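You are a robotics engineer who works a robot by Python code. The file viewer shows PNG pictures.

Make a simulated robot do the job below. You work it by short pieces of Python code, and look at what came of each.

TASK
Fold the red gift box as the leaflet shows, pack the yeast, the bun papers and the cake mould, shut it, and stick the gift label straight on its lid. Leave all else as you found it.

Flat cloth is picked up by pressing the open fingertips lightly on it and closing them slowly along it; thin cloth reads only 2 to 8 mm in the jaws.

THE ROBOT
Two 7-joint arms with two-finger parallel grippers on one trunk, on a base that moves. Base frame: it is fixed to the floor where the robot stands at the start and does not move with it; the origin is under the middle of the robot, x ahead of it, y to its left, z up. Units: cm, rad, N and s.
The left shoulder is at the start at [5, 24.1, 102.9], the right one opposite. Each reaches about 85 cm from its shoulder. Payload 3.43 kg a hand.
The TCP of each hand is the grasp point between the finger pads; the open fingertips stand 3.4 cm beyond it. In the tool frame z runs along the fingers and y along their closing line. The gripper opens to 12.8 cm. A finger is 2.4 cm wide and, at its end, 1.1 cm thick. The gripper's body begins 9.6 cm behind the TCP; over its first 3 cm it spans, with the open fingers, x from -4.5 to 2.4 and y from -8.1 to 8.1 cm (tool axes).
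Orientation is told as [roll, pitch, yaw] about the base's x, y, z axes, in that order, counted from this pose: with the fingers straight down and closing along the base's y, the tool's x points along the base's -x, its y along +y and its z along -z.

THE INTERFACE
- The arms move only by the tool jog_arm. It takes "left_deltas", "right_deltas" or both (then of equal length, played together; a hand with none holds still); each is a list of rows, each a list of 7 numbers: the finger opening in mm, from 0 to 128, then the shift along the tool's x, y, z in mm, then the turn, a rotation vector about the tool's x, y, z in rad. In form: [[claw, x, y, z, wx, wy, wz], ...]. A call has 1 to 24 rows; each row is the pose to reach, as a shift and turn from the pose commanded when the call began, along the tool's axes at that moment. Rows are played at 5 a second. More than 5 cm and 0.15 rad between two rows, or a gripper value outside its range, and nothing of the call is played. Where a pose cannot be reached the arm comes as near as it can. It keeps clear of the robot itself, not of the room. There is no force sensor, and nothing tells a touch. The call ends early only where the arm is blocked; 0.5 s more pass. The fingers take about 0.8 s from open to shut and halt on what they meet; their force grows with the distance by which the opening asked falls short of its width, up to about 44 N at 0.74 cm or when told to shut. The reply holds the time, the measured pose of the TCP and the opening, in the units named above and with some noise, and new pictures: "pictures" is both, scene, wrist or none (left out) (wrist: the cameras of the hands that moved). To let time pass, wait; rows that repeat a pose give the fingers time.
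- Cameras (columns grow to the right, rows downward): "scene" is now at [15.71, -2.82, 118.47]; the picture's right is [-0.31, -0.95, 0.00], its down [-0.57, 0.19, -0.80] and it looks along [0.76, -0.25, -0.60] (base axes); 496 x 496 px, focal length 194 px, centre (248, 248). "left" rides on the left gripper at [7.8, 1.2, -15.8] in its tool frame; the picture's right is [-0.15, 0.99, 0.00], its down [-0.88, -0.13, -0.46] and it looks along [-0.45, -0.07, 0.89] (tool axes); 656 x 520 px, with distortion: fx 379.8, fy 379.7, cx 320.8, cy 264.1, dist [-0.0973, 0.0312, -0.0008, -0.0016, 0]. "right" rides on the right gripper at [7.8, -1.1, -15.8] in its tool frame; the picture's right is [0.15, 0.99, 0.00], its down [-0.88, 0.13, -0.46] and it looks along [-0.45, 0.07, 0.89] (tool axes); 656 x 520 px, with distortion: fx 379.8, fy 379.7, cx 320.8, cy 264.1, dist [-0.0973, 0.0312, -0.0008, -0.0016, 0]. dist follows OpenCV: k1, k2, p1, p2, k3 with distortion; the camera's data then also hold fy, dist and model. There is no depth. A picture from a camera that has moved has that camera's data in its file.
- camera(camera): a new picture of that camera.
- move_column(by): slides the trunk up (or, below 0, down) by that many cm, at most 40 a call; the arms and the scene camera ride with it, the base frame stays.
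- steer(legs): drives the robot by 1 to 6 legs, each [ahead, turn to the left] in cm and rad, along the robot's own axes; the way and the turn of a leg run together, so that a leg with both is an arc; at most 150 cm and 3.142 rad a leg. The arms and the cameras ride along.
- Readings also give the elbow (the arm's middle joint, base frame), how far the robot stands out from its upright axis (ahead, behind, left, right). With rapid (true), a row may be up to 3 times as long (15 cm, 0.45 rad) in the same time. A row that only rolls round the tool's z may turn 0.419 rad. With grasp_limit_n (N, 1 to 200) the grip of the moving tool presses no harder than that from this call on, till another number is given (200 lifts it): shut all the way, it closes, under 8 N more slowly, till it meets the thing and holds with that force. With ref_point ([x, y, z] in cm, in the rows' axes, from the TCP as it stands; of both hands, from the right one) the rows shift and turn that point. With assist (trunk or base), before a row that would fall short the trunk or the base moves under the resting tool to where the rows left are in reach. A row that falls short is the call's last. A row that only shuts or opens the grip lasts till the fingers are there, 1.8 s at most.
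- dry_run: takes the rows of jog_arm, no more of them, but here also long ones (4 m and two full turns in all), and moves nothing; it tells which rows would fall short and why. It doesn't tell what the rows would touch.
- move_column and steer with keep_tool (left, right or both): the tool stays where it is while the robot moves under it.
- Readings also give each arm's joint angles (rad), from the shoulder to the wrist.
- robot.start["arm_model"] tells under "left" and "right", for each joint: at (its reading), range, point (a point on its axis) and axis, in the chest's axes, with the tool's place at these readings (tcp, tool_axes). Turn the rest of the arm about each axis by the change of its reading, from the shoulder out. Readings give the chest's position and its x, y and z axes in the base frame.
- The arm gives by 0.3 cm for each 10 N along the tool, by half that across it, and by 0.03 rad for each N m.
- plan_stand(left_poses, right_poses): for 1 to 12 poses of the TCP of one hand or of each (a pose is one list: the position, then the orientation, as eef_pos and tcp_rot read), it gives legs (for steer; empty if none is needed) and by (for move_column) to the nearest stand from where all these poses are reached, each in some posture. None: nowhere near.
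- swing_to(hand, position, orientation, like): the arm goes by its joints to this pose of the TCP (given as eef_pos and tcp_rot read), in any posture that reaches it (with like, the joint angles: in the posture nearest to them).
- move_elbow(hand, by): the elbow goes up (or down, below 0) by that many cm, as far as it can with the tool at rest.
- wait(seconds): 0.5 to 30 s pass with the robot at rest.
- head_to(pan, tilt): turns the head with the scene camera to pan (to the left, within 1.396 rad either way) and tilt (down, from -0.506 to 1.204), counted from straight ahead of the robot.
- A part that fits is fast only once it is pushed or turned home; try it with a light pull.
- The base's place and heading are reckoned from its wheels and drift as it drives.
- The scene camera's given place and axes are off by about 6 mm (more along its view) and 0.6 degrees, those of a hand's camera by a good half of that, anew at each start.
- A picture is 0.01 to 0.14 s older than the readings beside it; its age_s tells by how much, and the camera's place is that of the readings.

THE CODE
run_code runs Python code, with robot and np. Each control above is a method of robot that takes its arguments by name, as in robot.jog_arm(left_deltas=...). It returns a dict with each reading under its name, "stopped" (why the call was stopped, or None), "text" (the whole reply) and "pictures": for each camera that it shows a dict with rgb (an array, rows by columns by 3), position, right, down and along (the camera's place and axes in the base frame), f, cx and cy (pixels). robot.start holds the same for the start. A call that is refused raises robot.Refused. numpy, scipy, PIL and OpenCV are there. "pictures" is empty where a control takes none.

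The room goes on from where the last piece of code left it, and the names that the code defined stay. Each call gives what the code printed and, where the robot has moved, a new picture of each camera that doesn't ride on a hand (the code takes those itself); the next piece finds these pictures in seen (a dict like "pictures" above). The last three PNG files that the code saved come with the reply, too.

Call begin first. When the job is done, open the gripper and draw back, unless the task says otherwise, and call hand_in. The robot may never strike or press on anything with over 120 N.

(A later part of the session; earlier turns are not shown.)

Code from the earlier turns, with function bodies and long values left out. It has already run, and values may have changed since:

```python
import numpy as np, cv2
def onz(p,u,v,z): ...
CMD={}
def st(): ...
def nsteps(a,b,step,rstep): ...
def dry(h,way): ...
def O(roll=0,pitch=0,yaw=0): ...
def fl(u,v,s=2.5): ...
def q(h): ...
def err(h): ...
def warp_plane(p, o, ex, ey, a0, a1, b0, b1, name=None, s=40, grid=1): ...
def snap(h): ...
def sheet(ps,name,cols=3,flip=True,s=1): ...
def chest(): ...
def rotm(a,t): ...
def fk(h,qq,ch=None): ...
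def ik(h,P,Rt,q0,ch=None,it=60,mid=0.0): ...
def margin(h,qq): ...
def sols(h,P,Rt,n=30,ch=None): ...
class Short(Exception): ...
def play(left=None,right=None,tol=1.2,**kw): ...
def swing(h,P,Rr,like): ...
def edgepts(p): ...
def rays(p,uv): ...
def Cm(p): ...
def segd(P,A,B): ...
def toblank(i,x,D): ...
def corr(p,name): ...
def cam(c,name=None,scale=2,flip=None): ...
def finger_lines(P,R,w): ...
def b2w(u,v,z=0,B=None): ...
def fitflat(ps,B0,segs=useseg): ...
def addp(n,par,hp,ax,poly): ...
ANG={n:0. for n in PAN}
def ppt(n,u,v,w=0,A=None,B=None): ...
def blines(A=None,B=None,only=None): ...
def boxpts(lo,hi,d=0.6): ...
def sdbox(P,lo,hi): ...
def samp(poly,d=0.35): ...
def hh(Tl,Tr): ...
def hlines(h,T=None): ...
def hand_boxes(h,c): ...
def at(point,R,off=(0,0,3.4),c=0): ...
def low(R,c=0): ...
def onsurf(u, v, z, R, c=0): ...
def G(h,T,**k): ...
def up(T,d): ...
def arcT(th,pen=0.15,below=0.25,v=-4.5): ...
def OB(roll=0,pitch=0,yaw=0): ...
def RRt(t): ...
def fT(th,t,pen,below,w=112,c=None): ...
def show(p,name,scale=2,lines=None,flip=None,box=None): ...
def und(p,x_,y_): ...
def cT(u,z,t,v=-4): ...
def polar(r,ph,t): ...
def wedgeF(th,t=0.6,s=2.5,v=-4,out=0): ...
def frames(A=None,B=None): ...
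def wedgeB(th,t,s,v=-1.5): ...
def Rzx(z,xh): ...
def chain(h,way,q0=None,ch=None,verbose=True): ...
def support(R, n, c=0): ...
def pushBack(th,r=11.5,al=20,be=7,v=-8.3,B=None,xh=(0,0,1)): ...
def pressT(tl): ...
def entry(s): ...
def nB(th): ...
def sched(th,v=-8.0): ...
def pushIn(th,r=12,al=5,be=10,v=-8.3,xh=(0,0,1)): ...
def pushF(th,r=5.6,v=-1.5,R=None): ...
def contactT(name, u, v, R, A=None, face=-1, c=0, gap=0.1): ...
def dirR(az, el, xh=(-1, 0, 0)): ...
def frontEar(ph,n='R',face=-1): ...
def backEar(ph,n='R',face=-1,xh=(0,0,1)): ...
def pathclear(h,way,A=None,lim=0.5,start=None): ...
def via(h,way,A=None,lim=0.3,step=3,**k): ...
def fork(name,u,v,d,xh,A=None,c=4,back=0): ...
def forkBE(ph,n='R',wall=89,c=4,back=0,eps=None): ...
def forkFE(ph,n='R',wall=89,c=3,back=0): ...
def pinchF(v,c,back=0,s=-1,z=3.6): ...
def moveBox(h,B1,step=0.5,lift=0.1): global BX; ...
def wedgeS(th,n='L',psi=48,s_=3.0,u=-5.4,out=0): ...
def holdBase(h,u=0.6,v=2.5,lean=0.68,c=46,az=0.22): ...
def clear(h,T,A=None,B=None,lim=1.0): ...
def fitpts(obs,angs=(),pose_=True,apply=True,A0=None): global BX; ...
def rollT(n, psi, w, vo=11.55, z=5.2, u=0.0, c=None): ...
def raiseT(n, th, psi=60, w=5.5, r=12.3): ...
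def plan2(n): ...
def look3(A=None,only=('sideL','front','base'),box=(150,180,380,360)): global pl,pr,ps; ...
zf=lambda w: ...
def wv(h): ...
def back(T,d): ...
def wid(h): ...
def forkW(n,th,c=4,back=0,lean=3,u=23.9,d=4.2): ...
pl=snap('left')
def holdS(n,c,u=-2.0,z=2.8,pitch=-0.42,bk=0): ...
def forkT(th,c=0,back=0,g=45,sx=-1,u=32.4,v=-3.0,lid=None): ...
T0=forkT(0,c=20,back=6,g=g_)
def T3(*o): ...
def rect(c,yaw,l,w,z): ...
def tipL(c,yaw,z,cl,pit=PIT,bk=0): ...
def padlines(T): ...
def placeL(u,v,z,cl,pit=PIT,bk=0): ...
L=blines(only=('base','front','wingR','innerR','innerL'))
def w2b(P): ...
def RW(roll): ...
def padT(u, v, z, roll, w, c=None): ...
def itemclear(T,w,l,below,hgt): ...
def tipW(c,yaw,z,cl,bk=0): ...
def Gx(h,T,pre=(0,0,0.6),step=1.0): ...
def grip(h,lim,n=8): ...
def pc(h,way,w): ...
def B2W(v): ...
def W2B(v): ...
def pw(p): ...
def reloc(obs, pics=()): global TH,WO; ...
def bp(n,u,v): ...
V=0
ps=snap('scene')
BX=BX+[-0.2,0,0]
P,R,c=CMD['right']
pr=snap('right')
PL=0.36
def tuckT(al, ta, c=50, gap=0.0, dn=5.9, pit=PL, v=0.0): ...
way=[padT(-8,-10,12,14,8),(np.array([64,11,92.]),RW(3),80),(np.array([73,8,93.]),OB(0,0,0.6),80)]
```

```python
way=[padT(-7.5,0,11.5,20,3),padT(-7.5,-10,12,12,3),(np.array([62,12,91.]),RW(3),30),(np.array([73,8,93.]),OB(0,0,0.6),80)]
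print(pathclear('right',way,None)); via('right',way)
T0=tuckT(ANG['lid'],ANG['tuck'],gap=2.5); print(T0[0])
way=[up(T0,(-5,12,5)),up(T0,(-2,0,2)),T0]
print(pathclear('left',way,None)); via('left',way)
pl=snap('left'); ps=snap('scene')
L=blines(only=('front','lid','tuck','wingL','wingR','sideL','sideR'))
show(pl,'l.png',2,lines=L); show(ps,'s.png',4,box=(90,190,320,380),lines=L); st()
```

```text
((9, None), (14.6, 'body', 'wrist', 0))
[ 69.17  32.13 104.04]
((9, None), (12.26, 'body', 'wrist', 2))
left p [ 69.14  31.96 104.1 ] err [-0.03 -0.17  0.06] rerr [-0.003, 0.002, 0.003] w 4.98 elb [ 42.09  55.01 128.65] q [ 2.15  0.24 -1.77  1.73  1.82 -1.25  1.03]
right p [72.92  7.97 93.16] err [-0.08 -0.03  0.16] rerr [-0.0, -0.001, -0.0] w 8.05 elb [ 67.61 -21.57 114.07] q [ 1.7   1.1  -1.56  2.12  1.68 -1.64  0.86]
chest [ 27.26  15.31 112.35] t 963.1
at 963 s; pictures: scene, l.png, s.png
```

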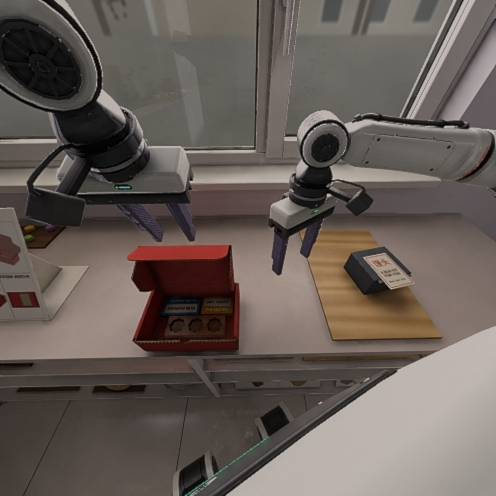

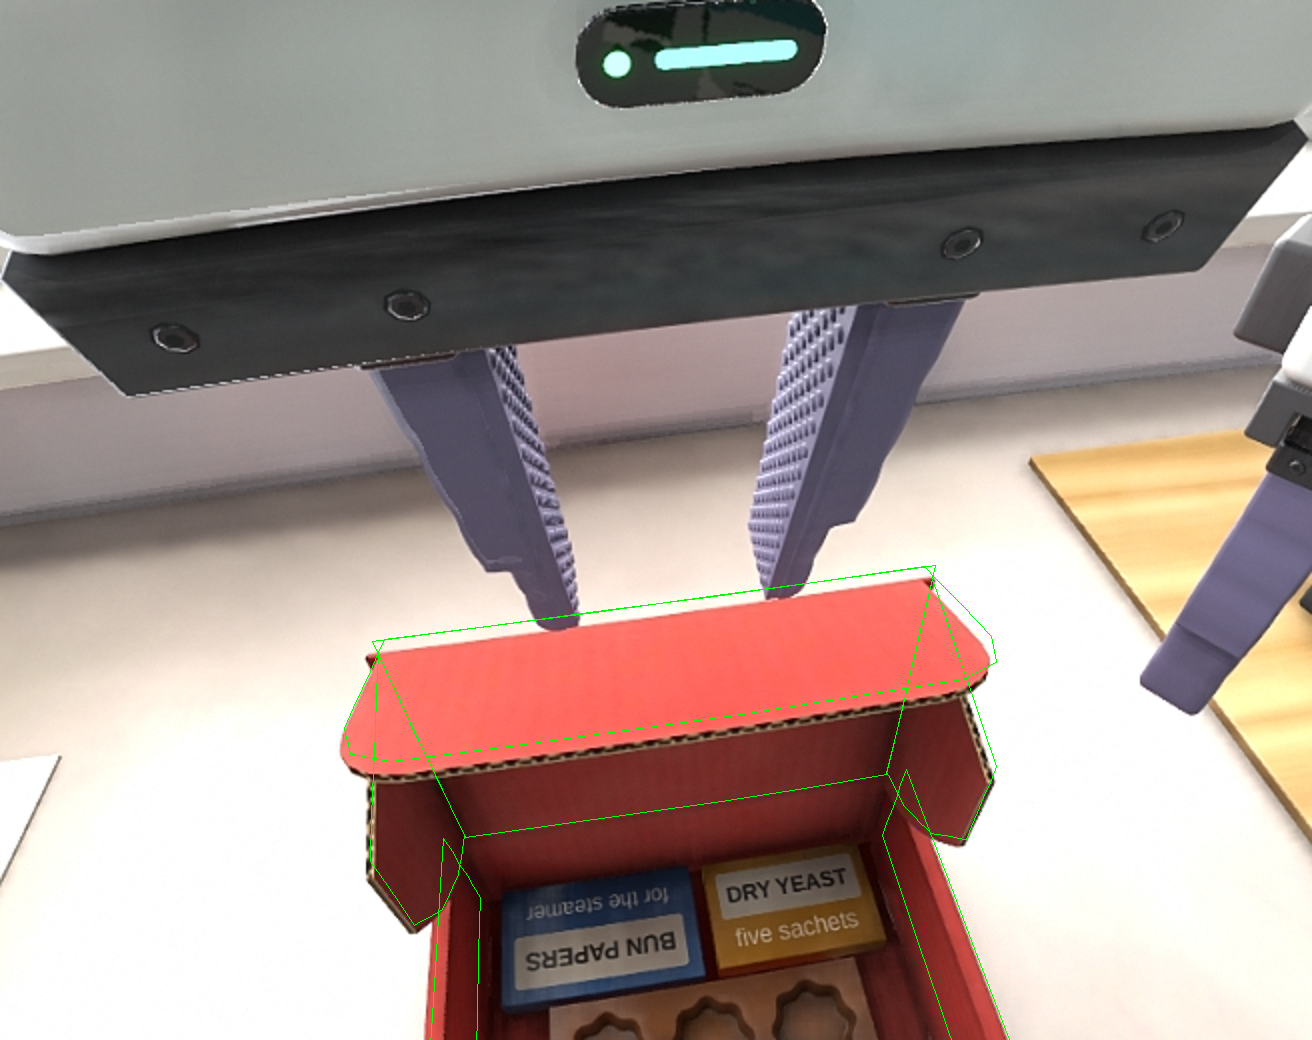

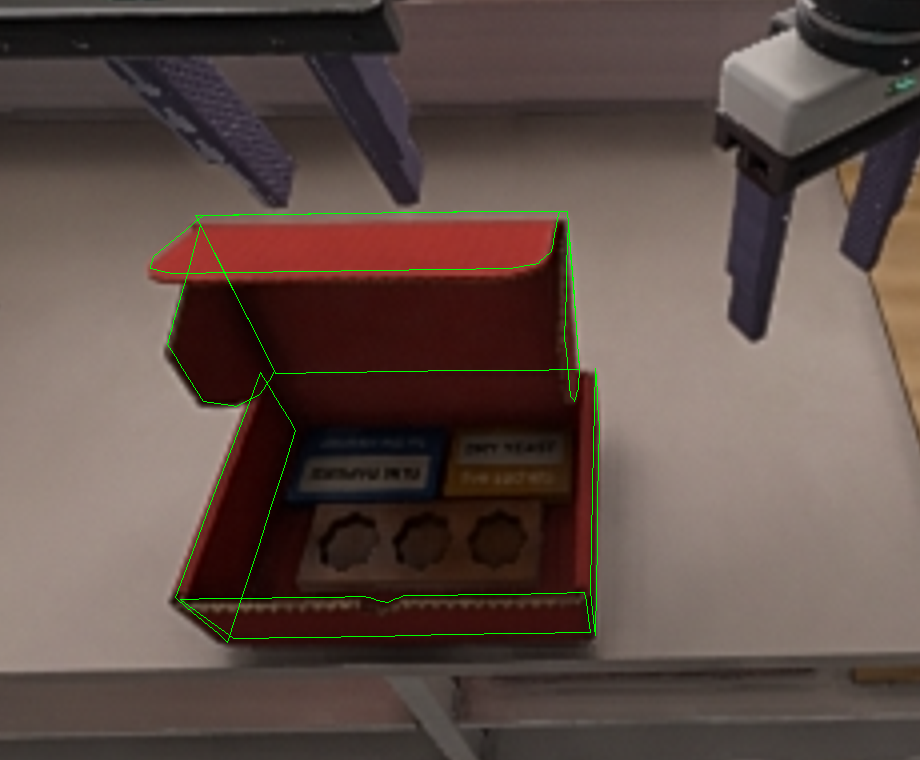

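```python
fitpts([(pl,'lid',28.9,10.3,368,657),(pl,'lid',28.9,-10.3,930,581),(pl,'tuck',35.85,8,390,778),(pl,'tuck',35.85,-8,945,698),(pl,'wingL',25.8,16.9,371,878),(pl,'wingL',20.8,16.9,414,931),(pl,'wingR',25.8,-16.9,992,782),(pl,'wingR',20.8,-16.9,961,844),(pl,'lid',14.75,10.3,465,841),(pl,'lid',14.75,-10.3,885,779)],['lid','tuck','wingL','wingR'])
a0,t0=ANG['lid'],ANG['tuck']
G('left',tuckT(a0,t0,gap=0.6),step=1.0)
path=[(a0,t0),(a0+1,t0+2),(a0+3,76)]+[(a,76+max(0,a-20)*0.15) for a in np.arange(6,46,3)]
play(left=[tuckT(a,t) for a,t in path])
a1,t1=path[-1]
pl=snap('left'); ps=snap('scene')
L=blines({'lid':a1,'tuck':t1},only=('front','lid','tuck','wingL','wingR','sideL','sideR'))
show(pl,'l.png',1.5,lines=L); show(ps,'s.png',4,box=(90,190,320,380),lines=L); st(); print(a1,t1)
```

```text
B [65.492, 32.299, 0.008] {'lid': -1.7, 'tuck': 72.8, 'wingL': 92.0, 'wingR': 90.6} res [0.29 0.33 0.21 0.49 0.16 0.13 0.1  0.21 0.24 0.14]
left p [57.55 32.16 92.93] err [-0.02 -0.08  0.14] rerr [-0.003, -0.001, -0.0] w 4.98 elb [ 40.79  58.16 127.04] q [ 2.12  0.34 -1.93  2.29  1.49 -1.07  1.52]
right p [72.92  7.97 93.16] err [-0.08 -0.03  0.16] rerr [-0.0, -0.001, -0.0] w 8.05 elb [ 67.96 -21.61 114.28] q [ 1.7   1.1  -1.57  2.12  1.68 -1.64  0.86]
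chest [ 27.26  15.31 112.36] t 969.1
45 79.75
at 969 s; pictures: scene, l.png, s.png
```

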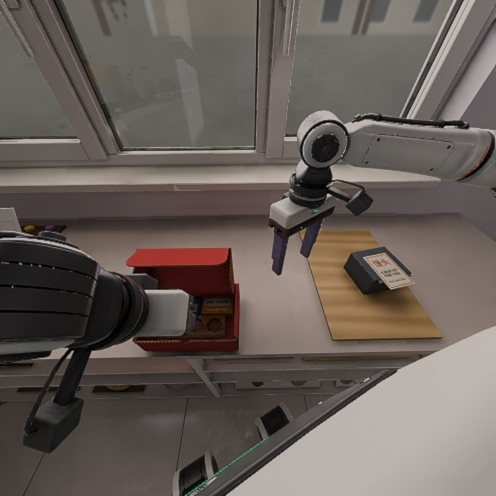

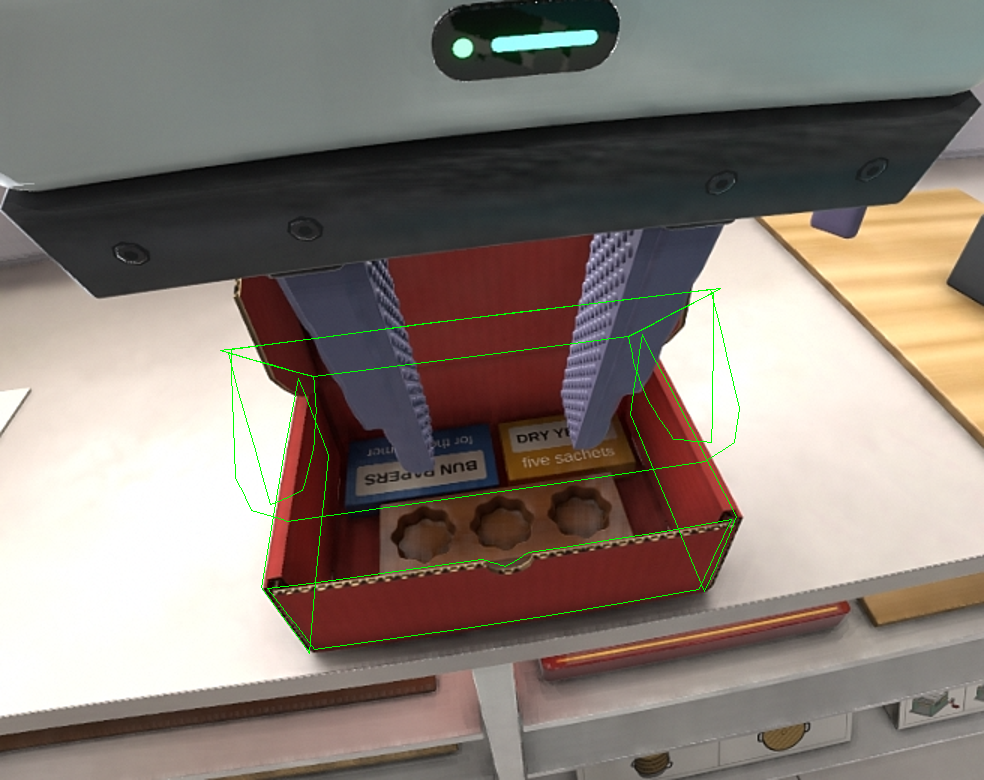

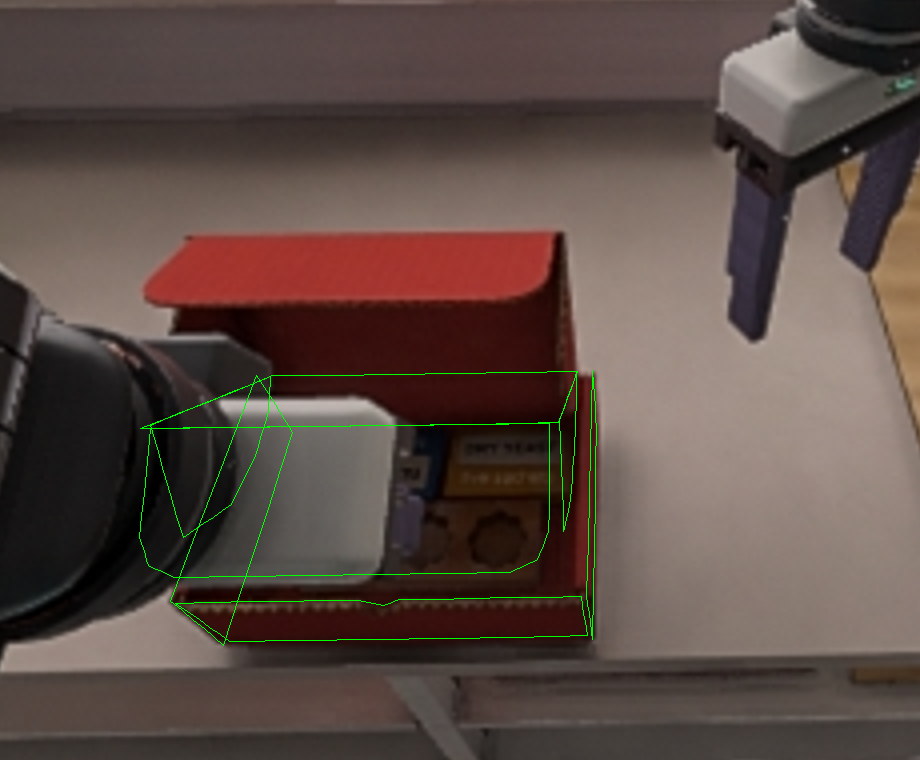

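```python
fitpts([(ps,'lid',28.9,10.3,187,238),(ps,'lid',28.9,-10.3,563,233),(ps,'tuck',35.85,8,172,305),(ps,'tuck',35.85,-8,505,299),(pl,'wingL',25.8,16.9,237,288),(pl,'front',-14.7,11.05,270,592),(pl,'front',-14.7,-11.05,733,521),(pl,'base',-7.1,11.35,311,651),(pl,'base',-7.1,-11.35,706,591),(pl,'front',-14.7,1.1,484,563),(pl,'front',-14.7,-1.1,533,556)],['lid','tuck','front'])
def stopF(gap=0.1,z=4.5,c=70,pit=PL):
    F=frames()['front']; P=F[0]@np.array([-7.1-z,0,-0.1-gap])+F[1]
    return at(P,OB(0,-pit,0),(-1.2,0,3.4),c)
def lidT(al,gap=0.0,s=11.5,c=60,v=0.0,pit=0.0):
    F=frames({'lid':al})['lid']; P=F[0]@np.array([14.75+s,v,-0.1-gap])+F[1]
    return at(P,OB(0,pit,0),(1.2,0,3.4),c)
Ts=stopF(); way=[up(stopF(1.5),6),stopF(1.5),stopF(0.5)]
print(pathclear('left',way,None),clear('left',Ts,{'lid':45},lim=3)); via('left',way)
T0=lidT(ANG['lid'],gap=1.5)
way=[(np.array([77,10,103.]),OB(0,0,0.3),60),up(T0,(1,0,7)),T0]
print(pathclear('right',way,None),hh(Ts,lidT(45))); via('right',way)
pl=snap('left'); pr=snap('right')
L=blines(only=('front','lid','tuck','wingL','wingR','sideL','sideR'))
show(pl,'l.png',1.5,lines=L); show(pr,'r.png',1.5,lines=L); st()
```

```text
B [65.302, 32.103, 0.006] {'lid': 1.3, 'tuck': 73.1, 'front': 87.6} res [0.32 0.29 0.5  0.19 0.07 0.05 0.17 0.04 0.07 0.06 0.07]
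((0.5, 'front', 'f+', 2), (16.38, 'body', 'body', 0)) {'front': ('f+', 0.11), 'tuck': ('F+', 2.22)}
((1.5, 'lid', 'f+', 2), (15.37, 'wrist', 'cam', 2)) (5.01, 'wrist', 'cam')
left p [55.14 32.11 81.39] err [0.05 0.07 0.06] rerr [-0.003, -0.001, 0.002] w 6.98 elb [ 45.56  57.08 120.35] q [ 1.87  0.23 -2.17  2.32  1.01 -1.04  1.82]
right p [75.16 32.2  96.75] err [-0.07  0.04  0.09] rerr [0.005, -0.001, -0.002] w 6.03 elb [ 71.98   2.67 117.88] q [ 1.76  0.29 -1.59  1.37  1.74 -1.64  1.53]
chest [ 27.32  15.37 112.11] t 977.4
at 977 s; pictures: scene, l.png, r.png
```

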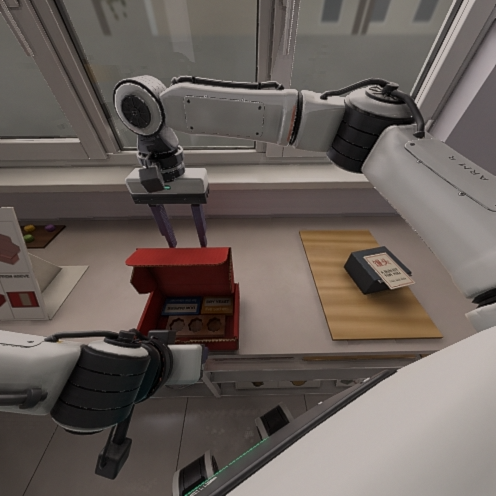

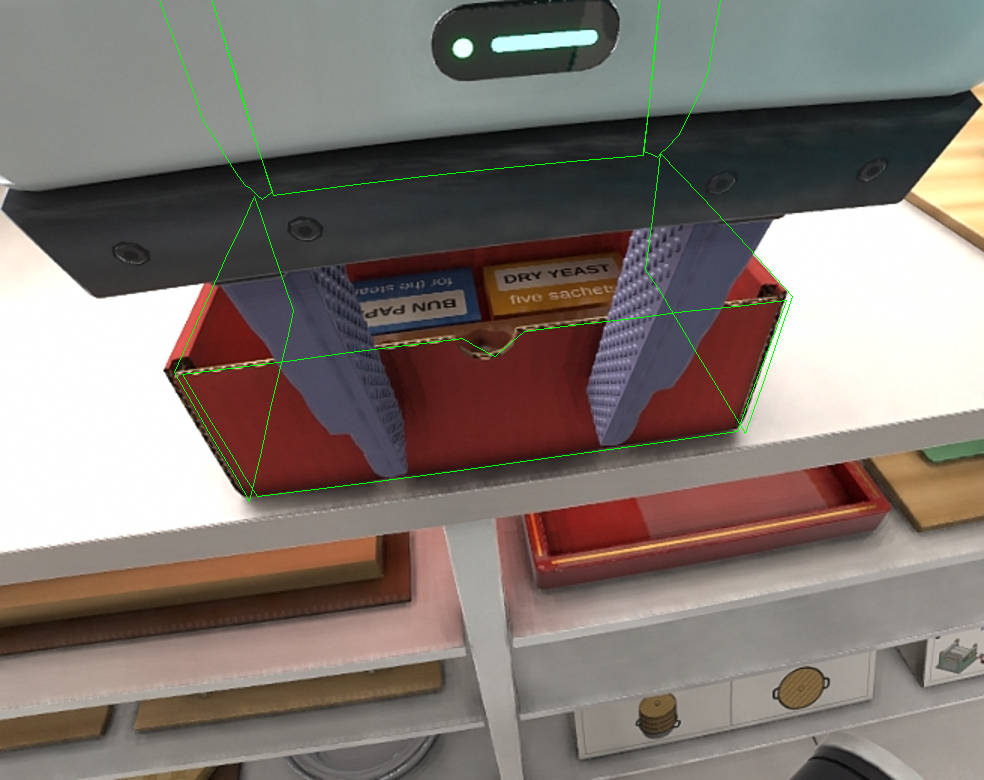

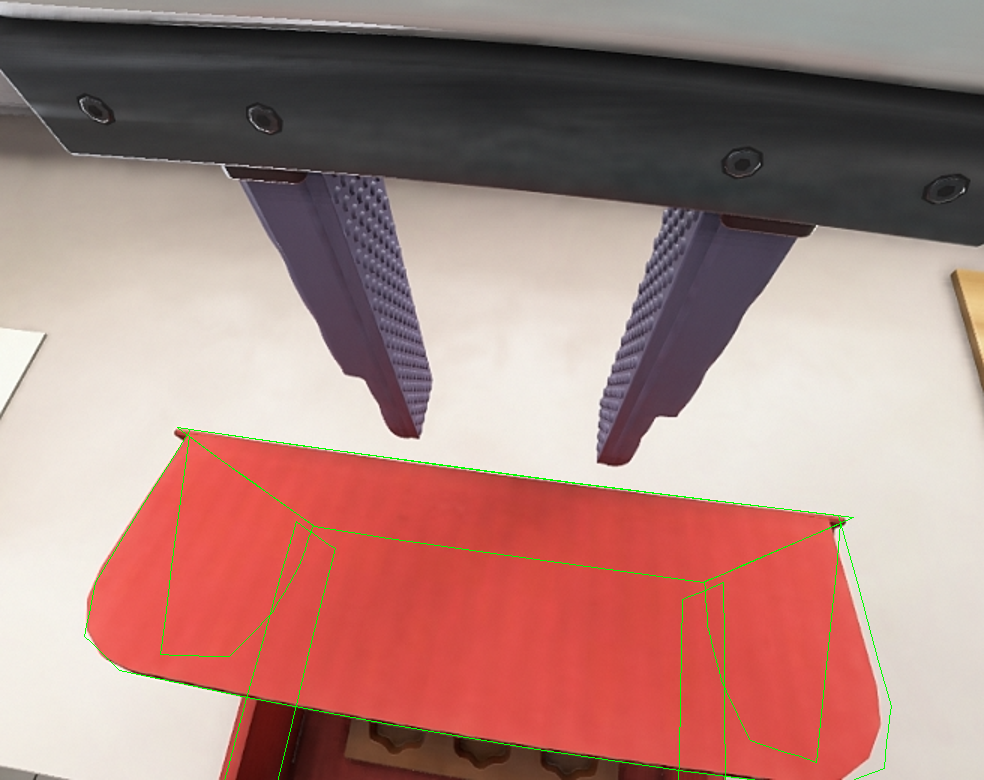

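```python
BX=BX+[0,0.15,0]
G('right',up(CMD['right'],(3,0.15,0)),step=1.5)
G('left',stopF(0.0),step=0.3)
BX=BX+[3,0,0]
G('left',stopF(0.0),step=0.4)
G('right',lidT(1.3,gap=0.3),step=0.6)
play(right=[lidT(a) for a in np.arange(3,46,3)])
pl=snap('left'); pr=snap('right')
L=blines({'lid':45},only=('front','lid','tuck','wingL','wingR','sideL','sideR'))
show(pl,'l.png',1.5,lines=L); show(pr,'r.png',1.5,lines=L); st()
```

```text
left p [58.71 32.17 81.36] err [ 0.11 -0.03  0.01] rerr [-0.004, 0.001, 0.002] w 6.98 elb [ 45.65  56.46 120.54] q [ 1.89  0.21 -2.16  2.2   1.09 -0.98  1.71]
right p [68.83 32.41 93.5 ] err [0.06 0.15 0.03] rerr [0.0, -0.002, -0.001] w 6.03 elb [ 72.22   2.68 116.73] q [ 1.73  0.29 -1.61  1.6   1.72 -1.57  1.75]
chest [ 27.22  15.44 112.05] t 986.5
at 986 s; pictures: scene, l.png, r.png
```

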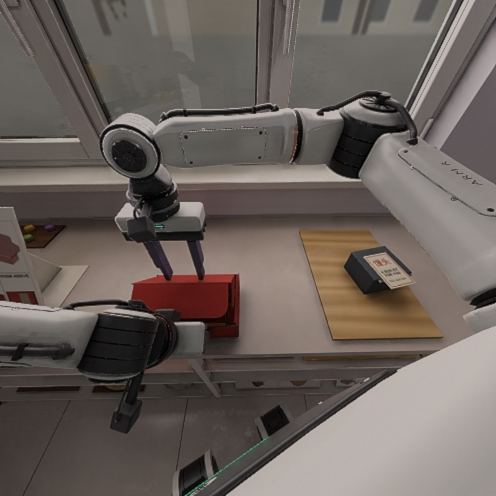

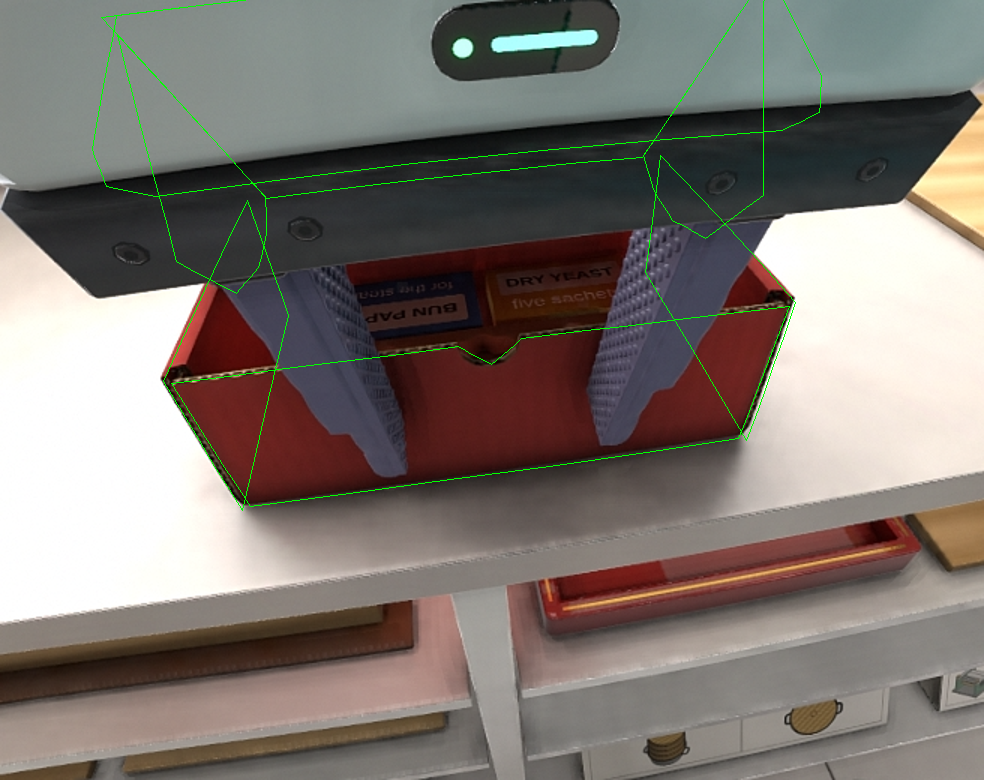

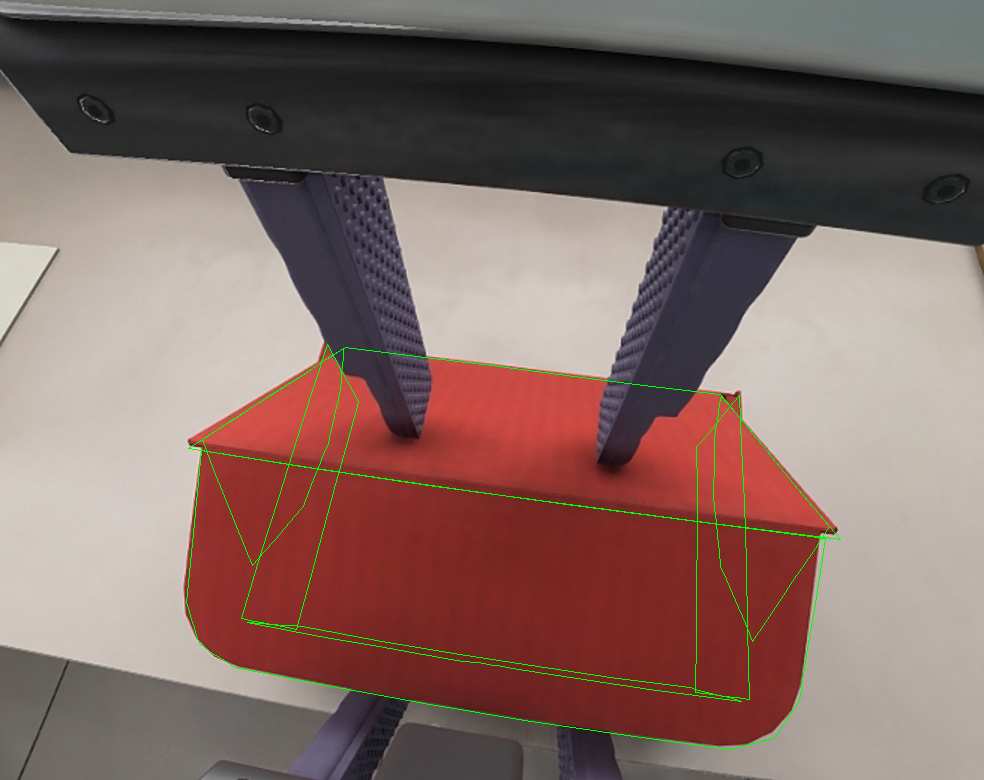

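```python
ANG.update(lid=44.5)
TV=(np.array([53,47,88.]),O(0,-0.45,-0.6),110)
way=[up(CMD['left'],(-3,2,1)),TV]
print(pathclear('left',way,None),hh(TV,lidT(82))); via('left',way)
pl=snap('left'); ps=snap('scene')
L=blines(only=('front','lid','tuck','wingL','wingR','sideL','sideR'))
show(pl,'l.png',2); show(ps,'s.png',5,box=(100,240,280,370)); st()
```

```text
((0.98, 'front', 'f+', 0), (5.74, 'wrist', 'cam', 0)) (10.24, 'body', 'cam')
left p [53.12 46.83 88.06] err [ 0.12 -0.17  0.06] rerr [0.001, -0.002, 0.001] w 10.99 elb [ 21.62  69.55 118.44] q [ 2.09  1.12 -2.27  2.35  1.51 -0.81  0.14]
right p [68.84 32.41 93.49] err [0.07 0.16 0.02] rerr [0.0, -0.002, -0.001] w 6.03 elb [ 72.22   2.68 116.73] q [ 1.73  0.29 -1.61  1.6   1.72 -1.57  1.75]
chest [ 27.1   15.45 112.17] t 990.1
at 990 s; pictures: scene, l.png, s.png
```

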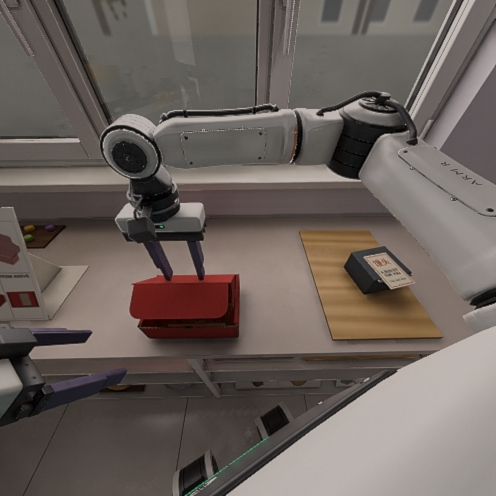

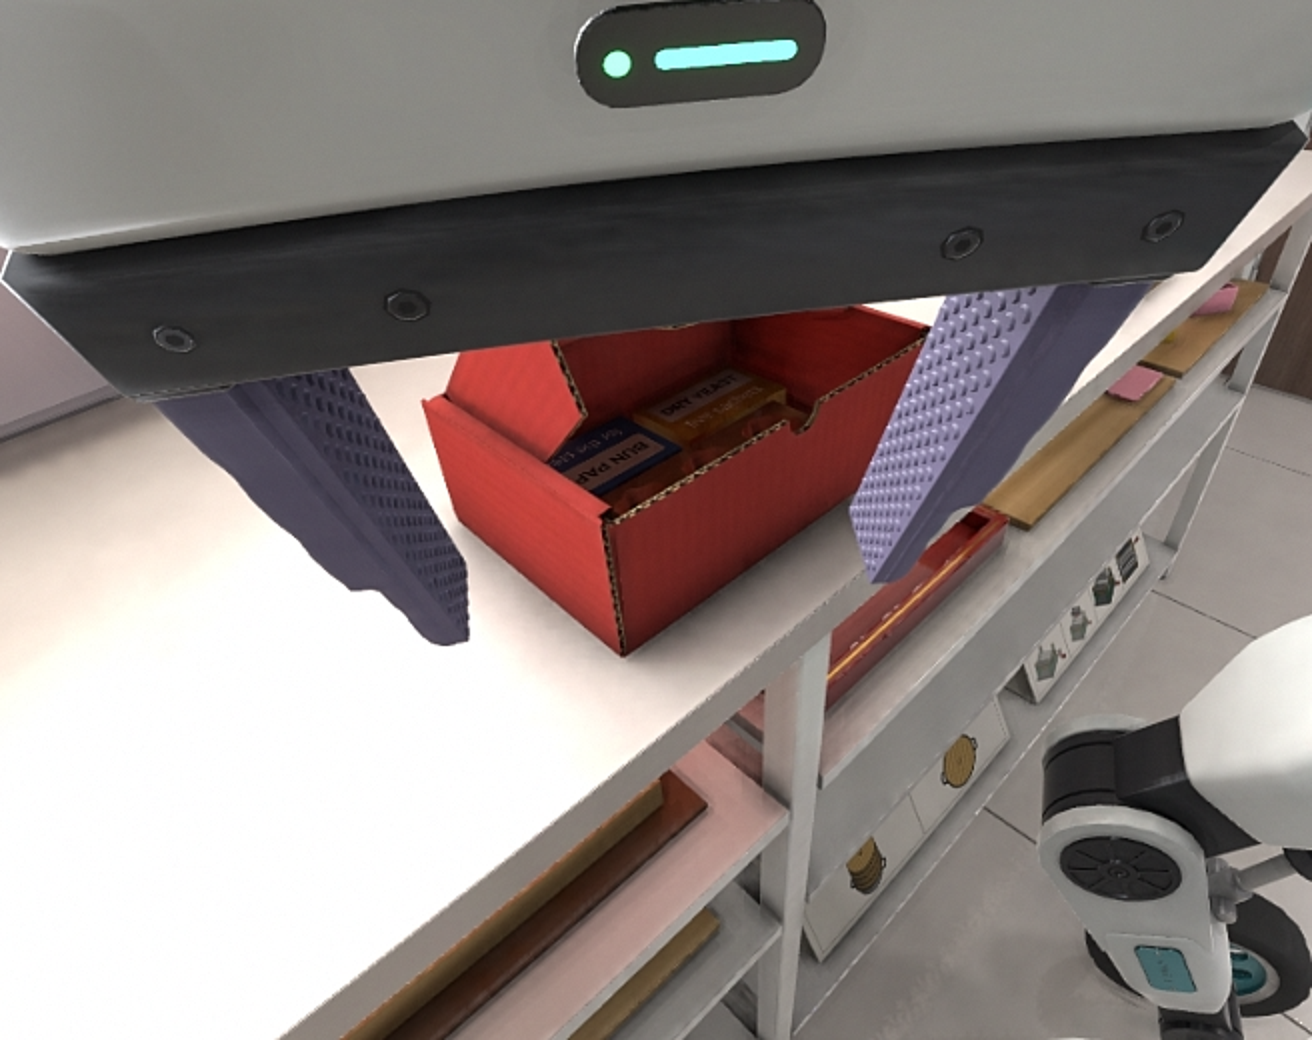

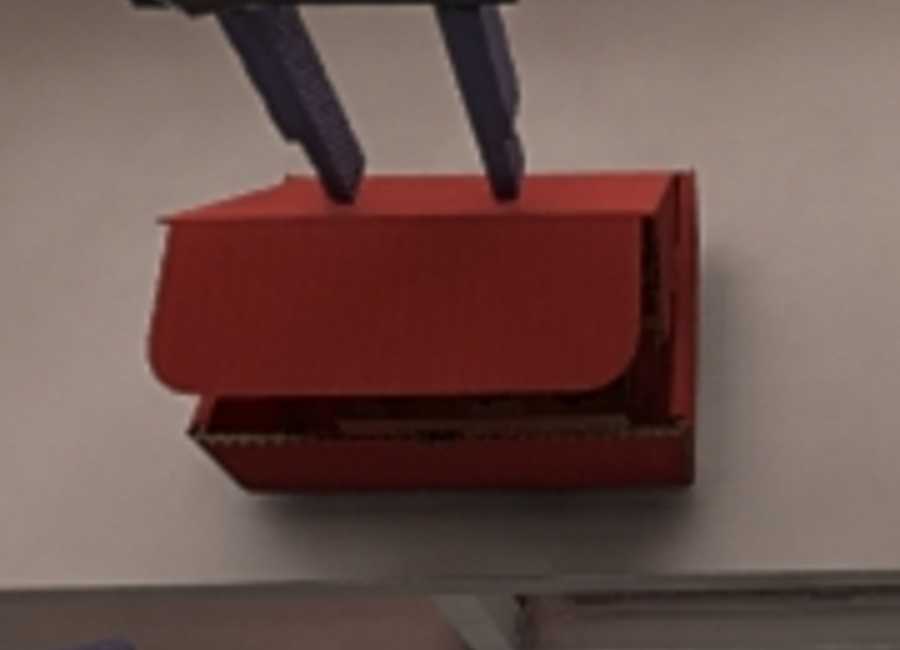

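```python
play(right=[lidT(a) for a in np.arange(47,81,3)])
pl=snap('left'); show(pl,'l0.png',1.5,lines=blines({'lid':80},only=('front','lid','tuck','sideL')))
play(right=[lidT(a) for a in np.arange(77,40,-3)])
G('right',lidT(41,gap=1.5),step=1)
pl=snap('left'); pr=snap('right')
L=blines({'lid':48},only=('front','lid','tuck','wingL','sideL','sideR'))
show(pl,'l.png',1.5,lines=L); show(pr,'r.png',1.5,lines=L); st()
```

```text
left p [53.12 46.83 88.06] err [ 0.12 -0.17  0.06] rerr [-0.0, -0.002, -0.002] w 10.99 elb [ 21.38  69.6  118.3 ] q [ 2.08  1.13 -2.25  2.35  1.51 -0.82  0.14]
right p [70.44 32.17 95.01] err [-0.08 -0.1   0.04] rerr [0.001, -0.001, -0.001] w 6.02 elb [ 72.09   2.41 117.17] q [ 1.75  0.3  -1.59  1.54  1.74 -1.6   1.69]
chest [ 27.17  15.34 111.98] t 998.3
at 998 s; pictures: scene, l0.png, l.png, r.png
```

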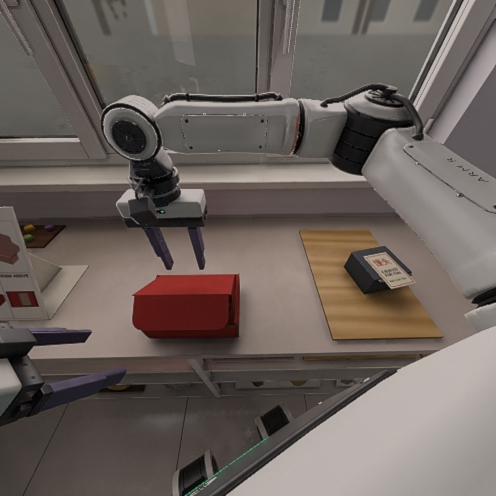

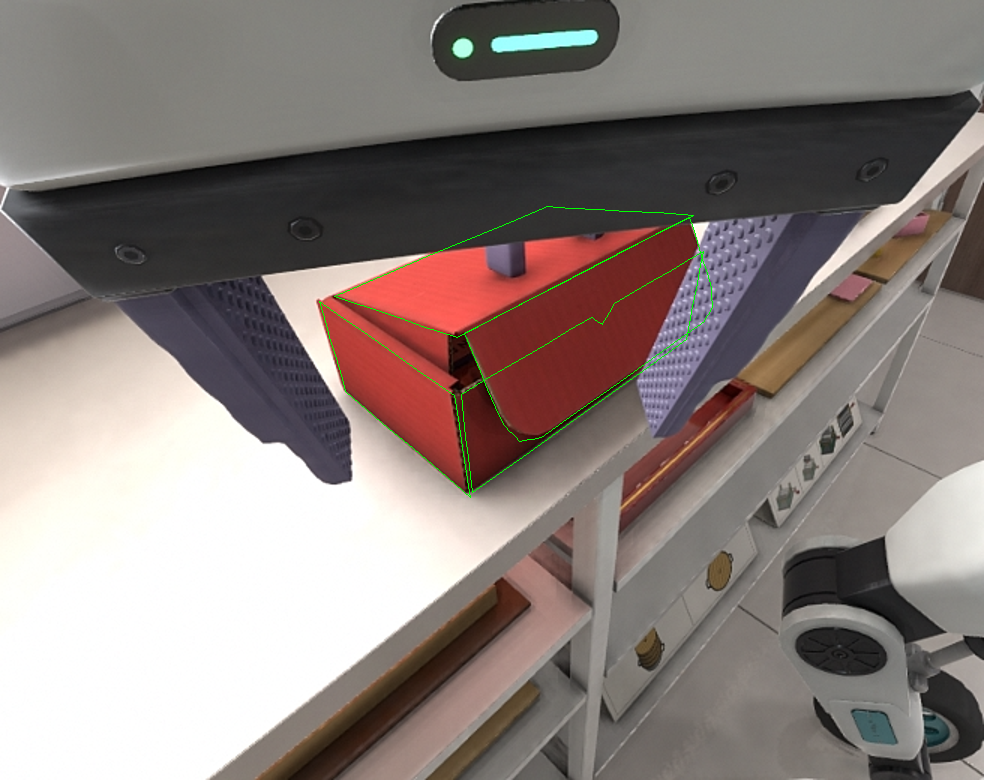

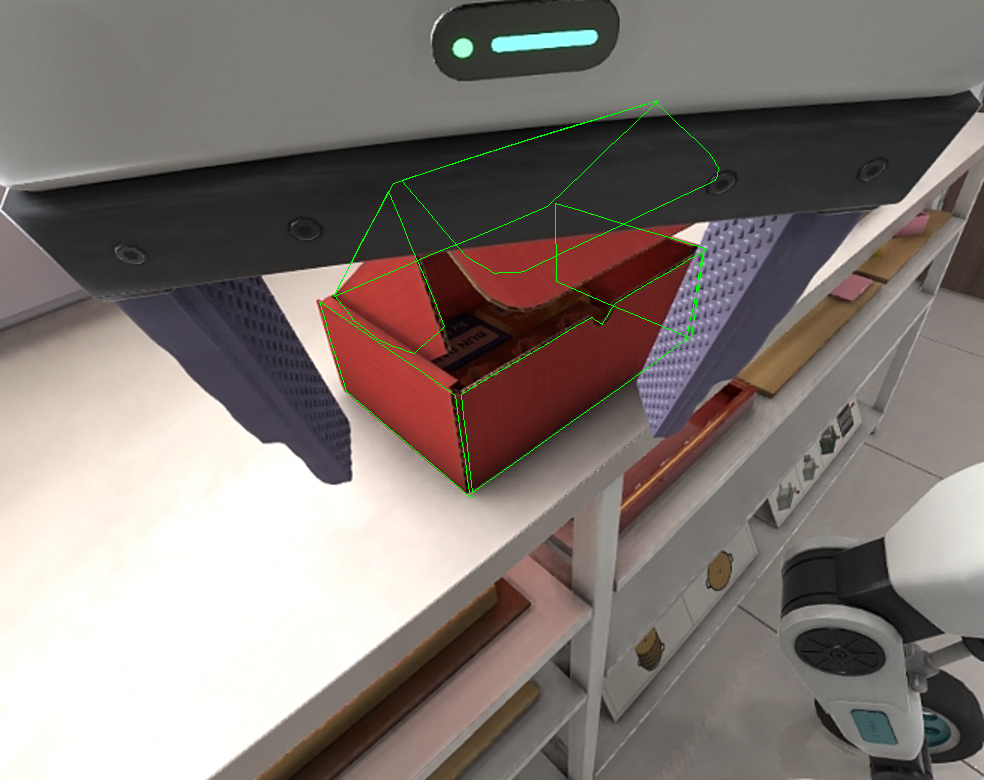

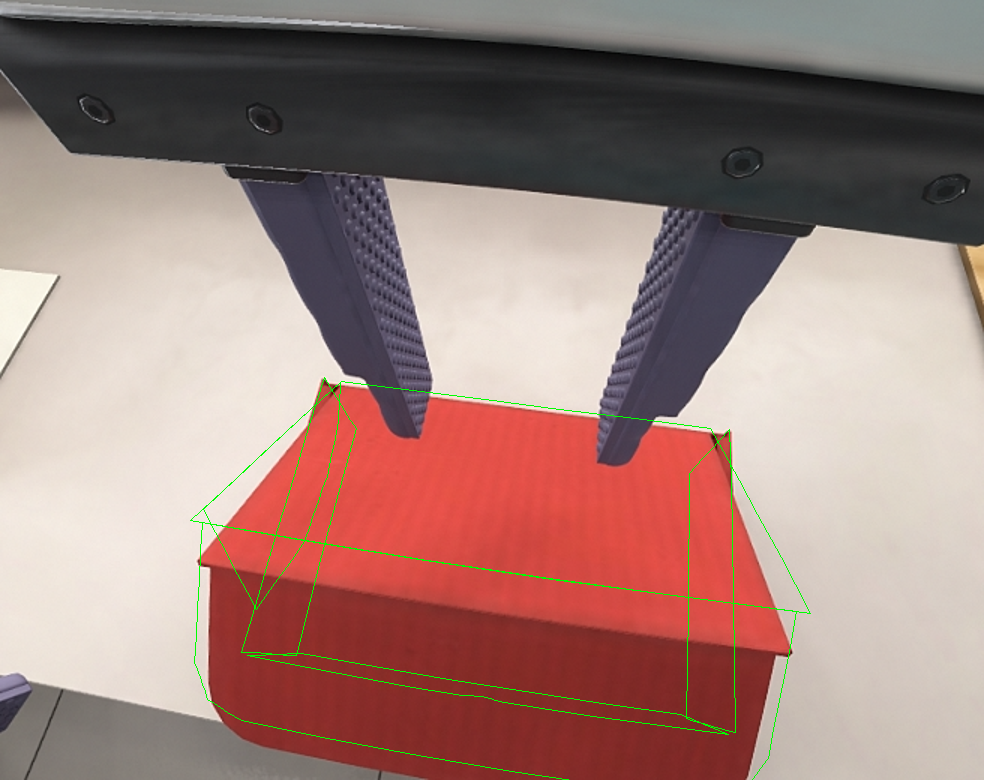

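```python
fitpts([(pr,'lid',28.9,10.3,199,562),(pr,'lid',28.9,-10.3,792,654),(pr,'back',14.75,11.05,327,381),(pr,'back',14.75,-11.05,726,434),(pl,'tuck',35.85,8,535,307),(pl,'front',-14.7,11.05,462,393),(pl,'front',-14.7,-11.05,700,248),(pl,'base',-7.1,11.35,469,493),(pl,'base',7.1,11.35,345,391)],['lid','tuck'],A0={'lid':56})
def stopB(gap,z=3.0,c=70): return at(b2w(7.3+gap,0,z),OB(0,0,0),(1.2,0,3.4),c)
way=[up(stopB(2),11),stopB(1.5),stopB(0.6)]
print(pathclear('right',way,None)); via('right',way)
print(Gx('right',stopB(0.12),pre=(0.4,0,0)))
a0,t0=ANG['lid'],ANG['tuck']
T0=tuckT(a0,t0,gap=1.5,dn=6.7)
way=[up(T0,(-3,4,1)),T0]
print(pathclear('left',way,None)); via('left',way)
pl=snap('left'); pr=snap('right')
L=blines(only=('front','lid','tuck','sideL','sideR'))
show(pl,'l.png',1.5,lines=L); show(pr,'r.png',1.5,lines=L); st()
```

```text
B [68.263, 32.23, 0.005] {'lid': 55.0, 'tuck': 69.0} res [0.12 0.09 0.15 0.25 0.2  0.07 0.31 0.11 0.16]
((0.59, 'back', 'F-', 2), (17.77, 'body', 'cam', 0))
[-0.04  0.02  0.17]
((1.5, 'tuck', 'f-', 1), (8.48, 'f-', 'cam', 1))
left p [56.96 31.9  91.67] err [-0.26 -0.28 -0.12] rerr [0.001, -0.002, 0.005] w 4.95 elb [ 41.64  58.74 125.13] q [ 2.04  0.35 -1.9   2.31  1.42 -1.14  1.55]
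right p [76.79 32.31 80.45] err [-0.06  0.05  0.08] rerr [0.001, -0.001, 0.0] w 7.0 elb [ 72.07   2.95 109.61] q [ 1.5   0.27 -1.73  1.31  1.55 -1.38  1.48]
chest [ 27.18  15.28 112.02] t 1006.6
at 1007 s; pictures: scene, l.png, r.png
```

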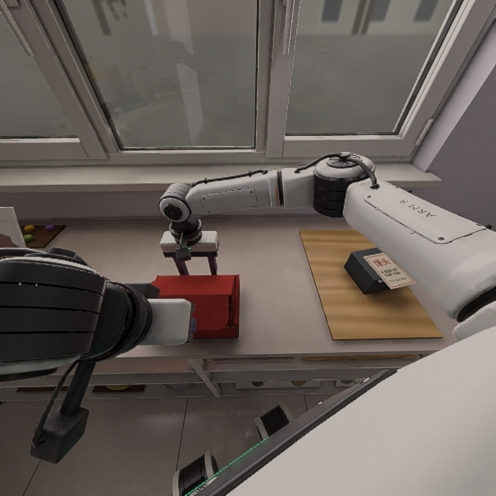

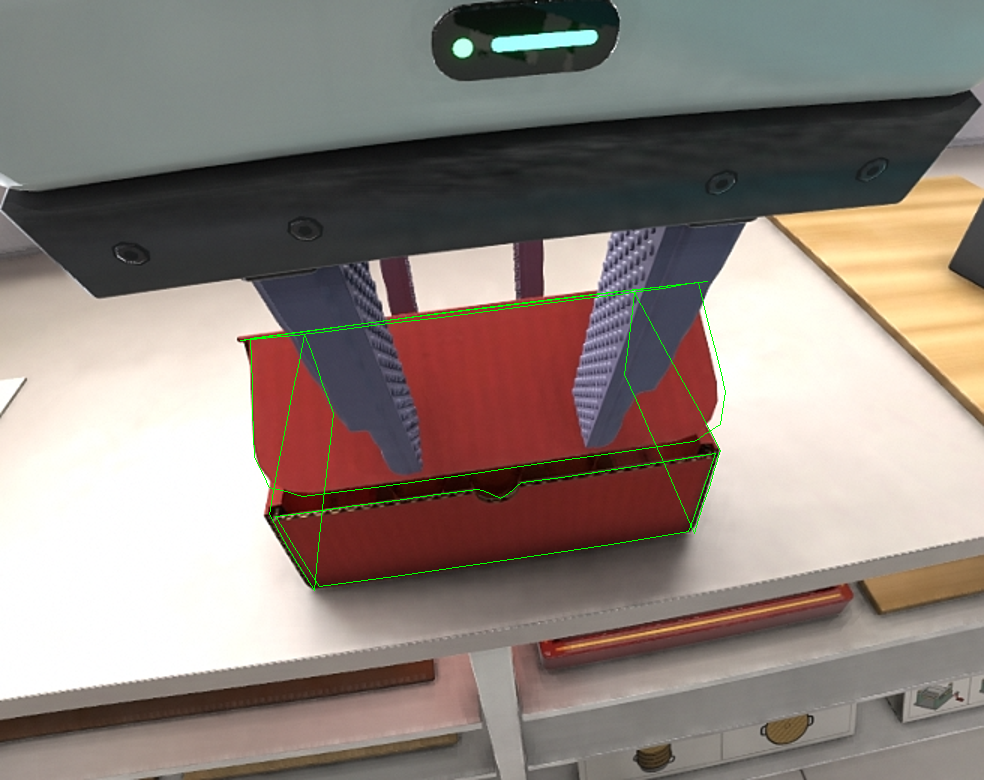

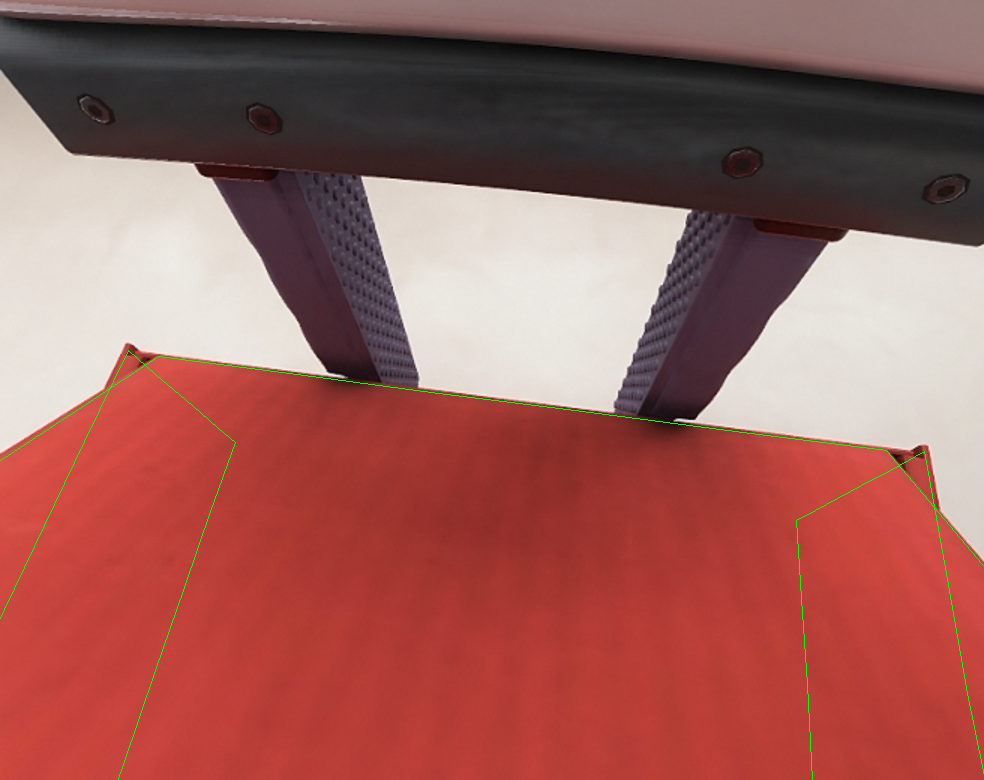

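```python
cor=-err('left')*0.8
tk=lambda a,t,gap=0: up(tuckT(a,t,gap=gap,dn=6.7),cor)
G('left',tk(55,70,0.3),step=0.5)
play(left=[tk(55,t) for t in np.arange(72,110,3)])
pl=snap('left'); ps=snap('scene')
L=blines({'lid':55,'tuck':108},only=('front','lid','tuck'))
show(pl,'l.png',2,lines=L); show(pl,'l2.png',3.5,box=(130,140,520,420)); st()
```

```text
left p [60.33 32.34 88.94] err [-0.14 -0.08  0.12] rerr [0.003, 0.0, 0.005] w 4.95 elb [ 42.97  58.68 122.97] q [ 1.96  0.31 -1.95  2.18  1.35 -1.1   1.49]
right p [76.85 32.29 80.47] err [-0.01  0.03  0.1 ] rerr [0.001, 0.001, 0.001] w 7.0 elb [ 72.07   2.95 109.61] q [ 1.5   0.27 -1.73  1.3   1.56 -1.38  1.48]
chest [ 27.17  15.28 112.02] t 1011.7
at 1012 s; pictures: scene, l.png, l2.png
```

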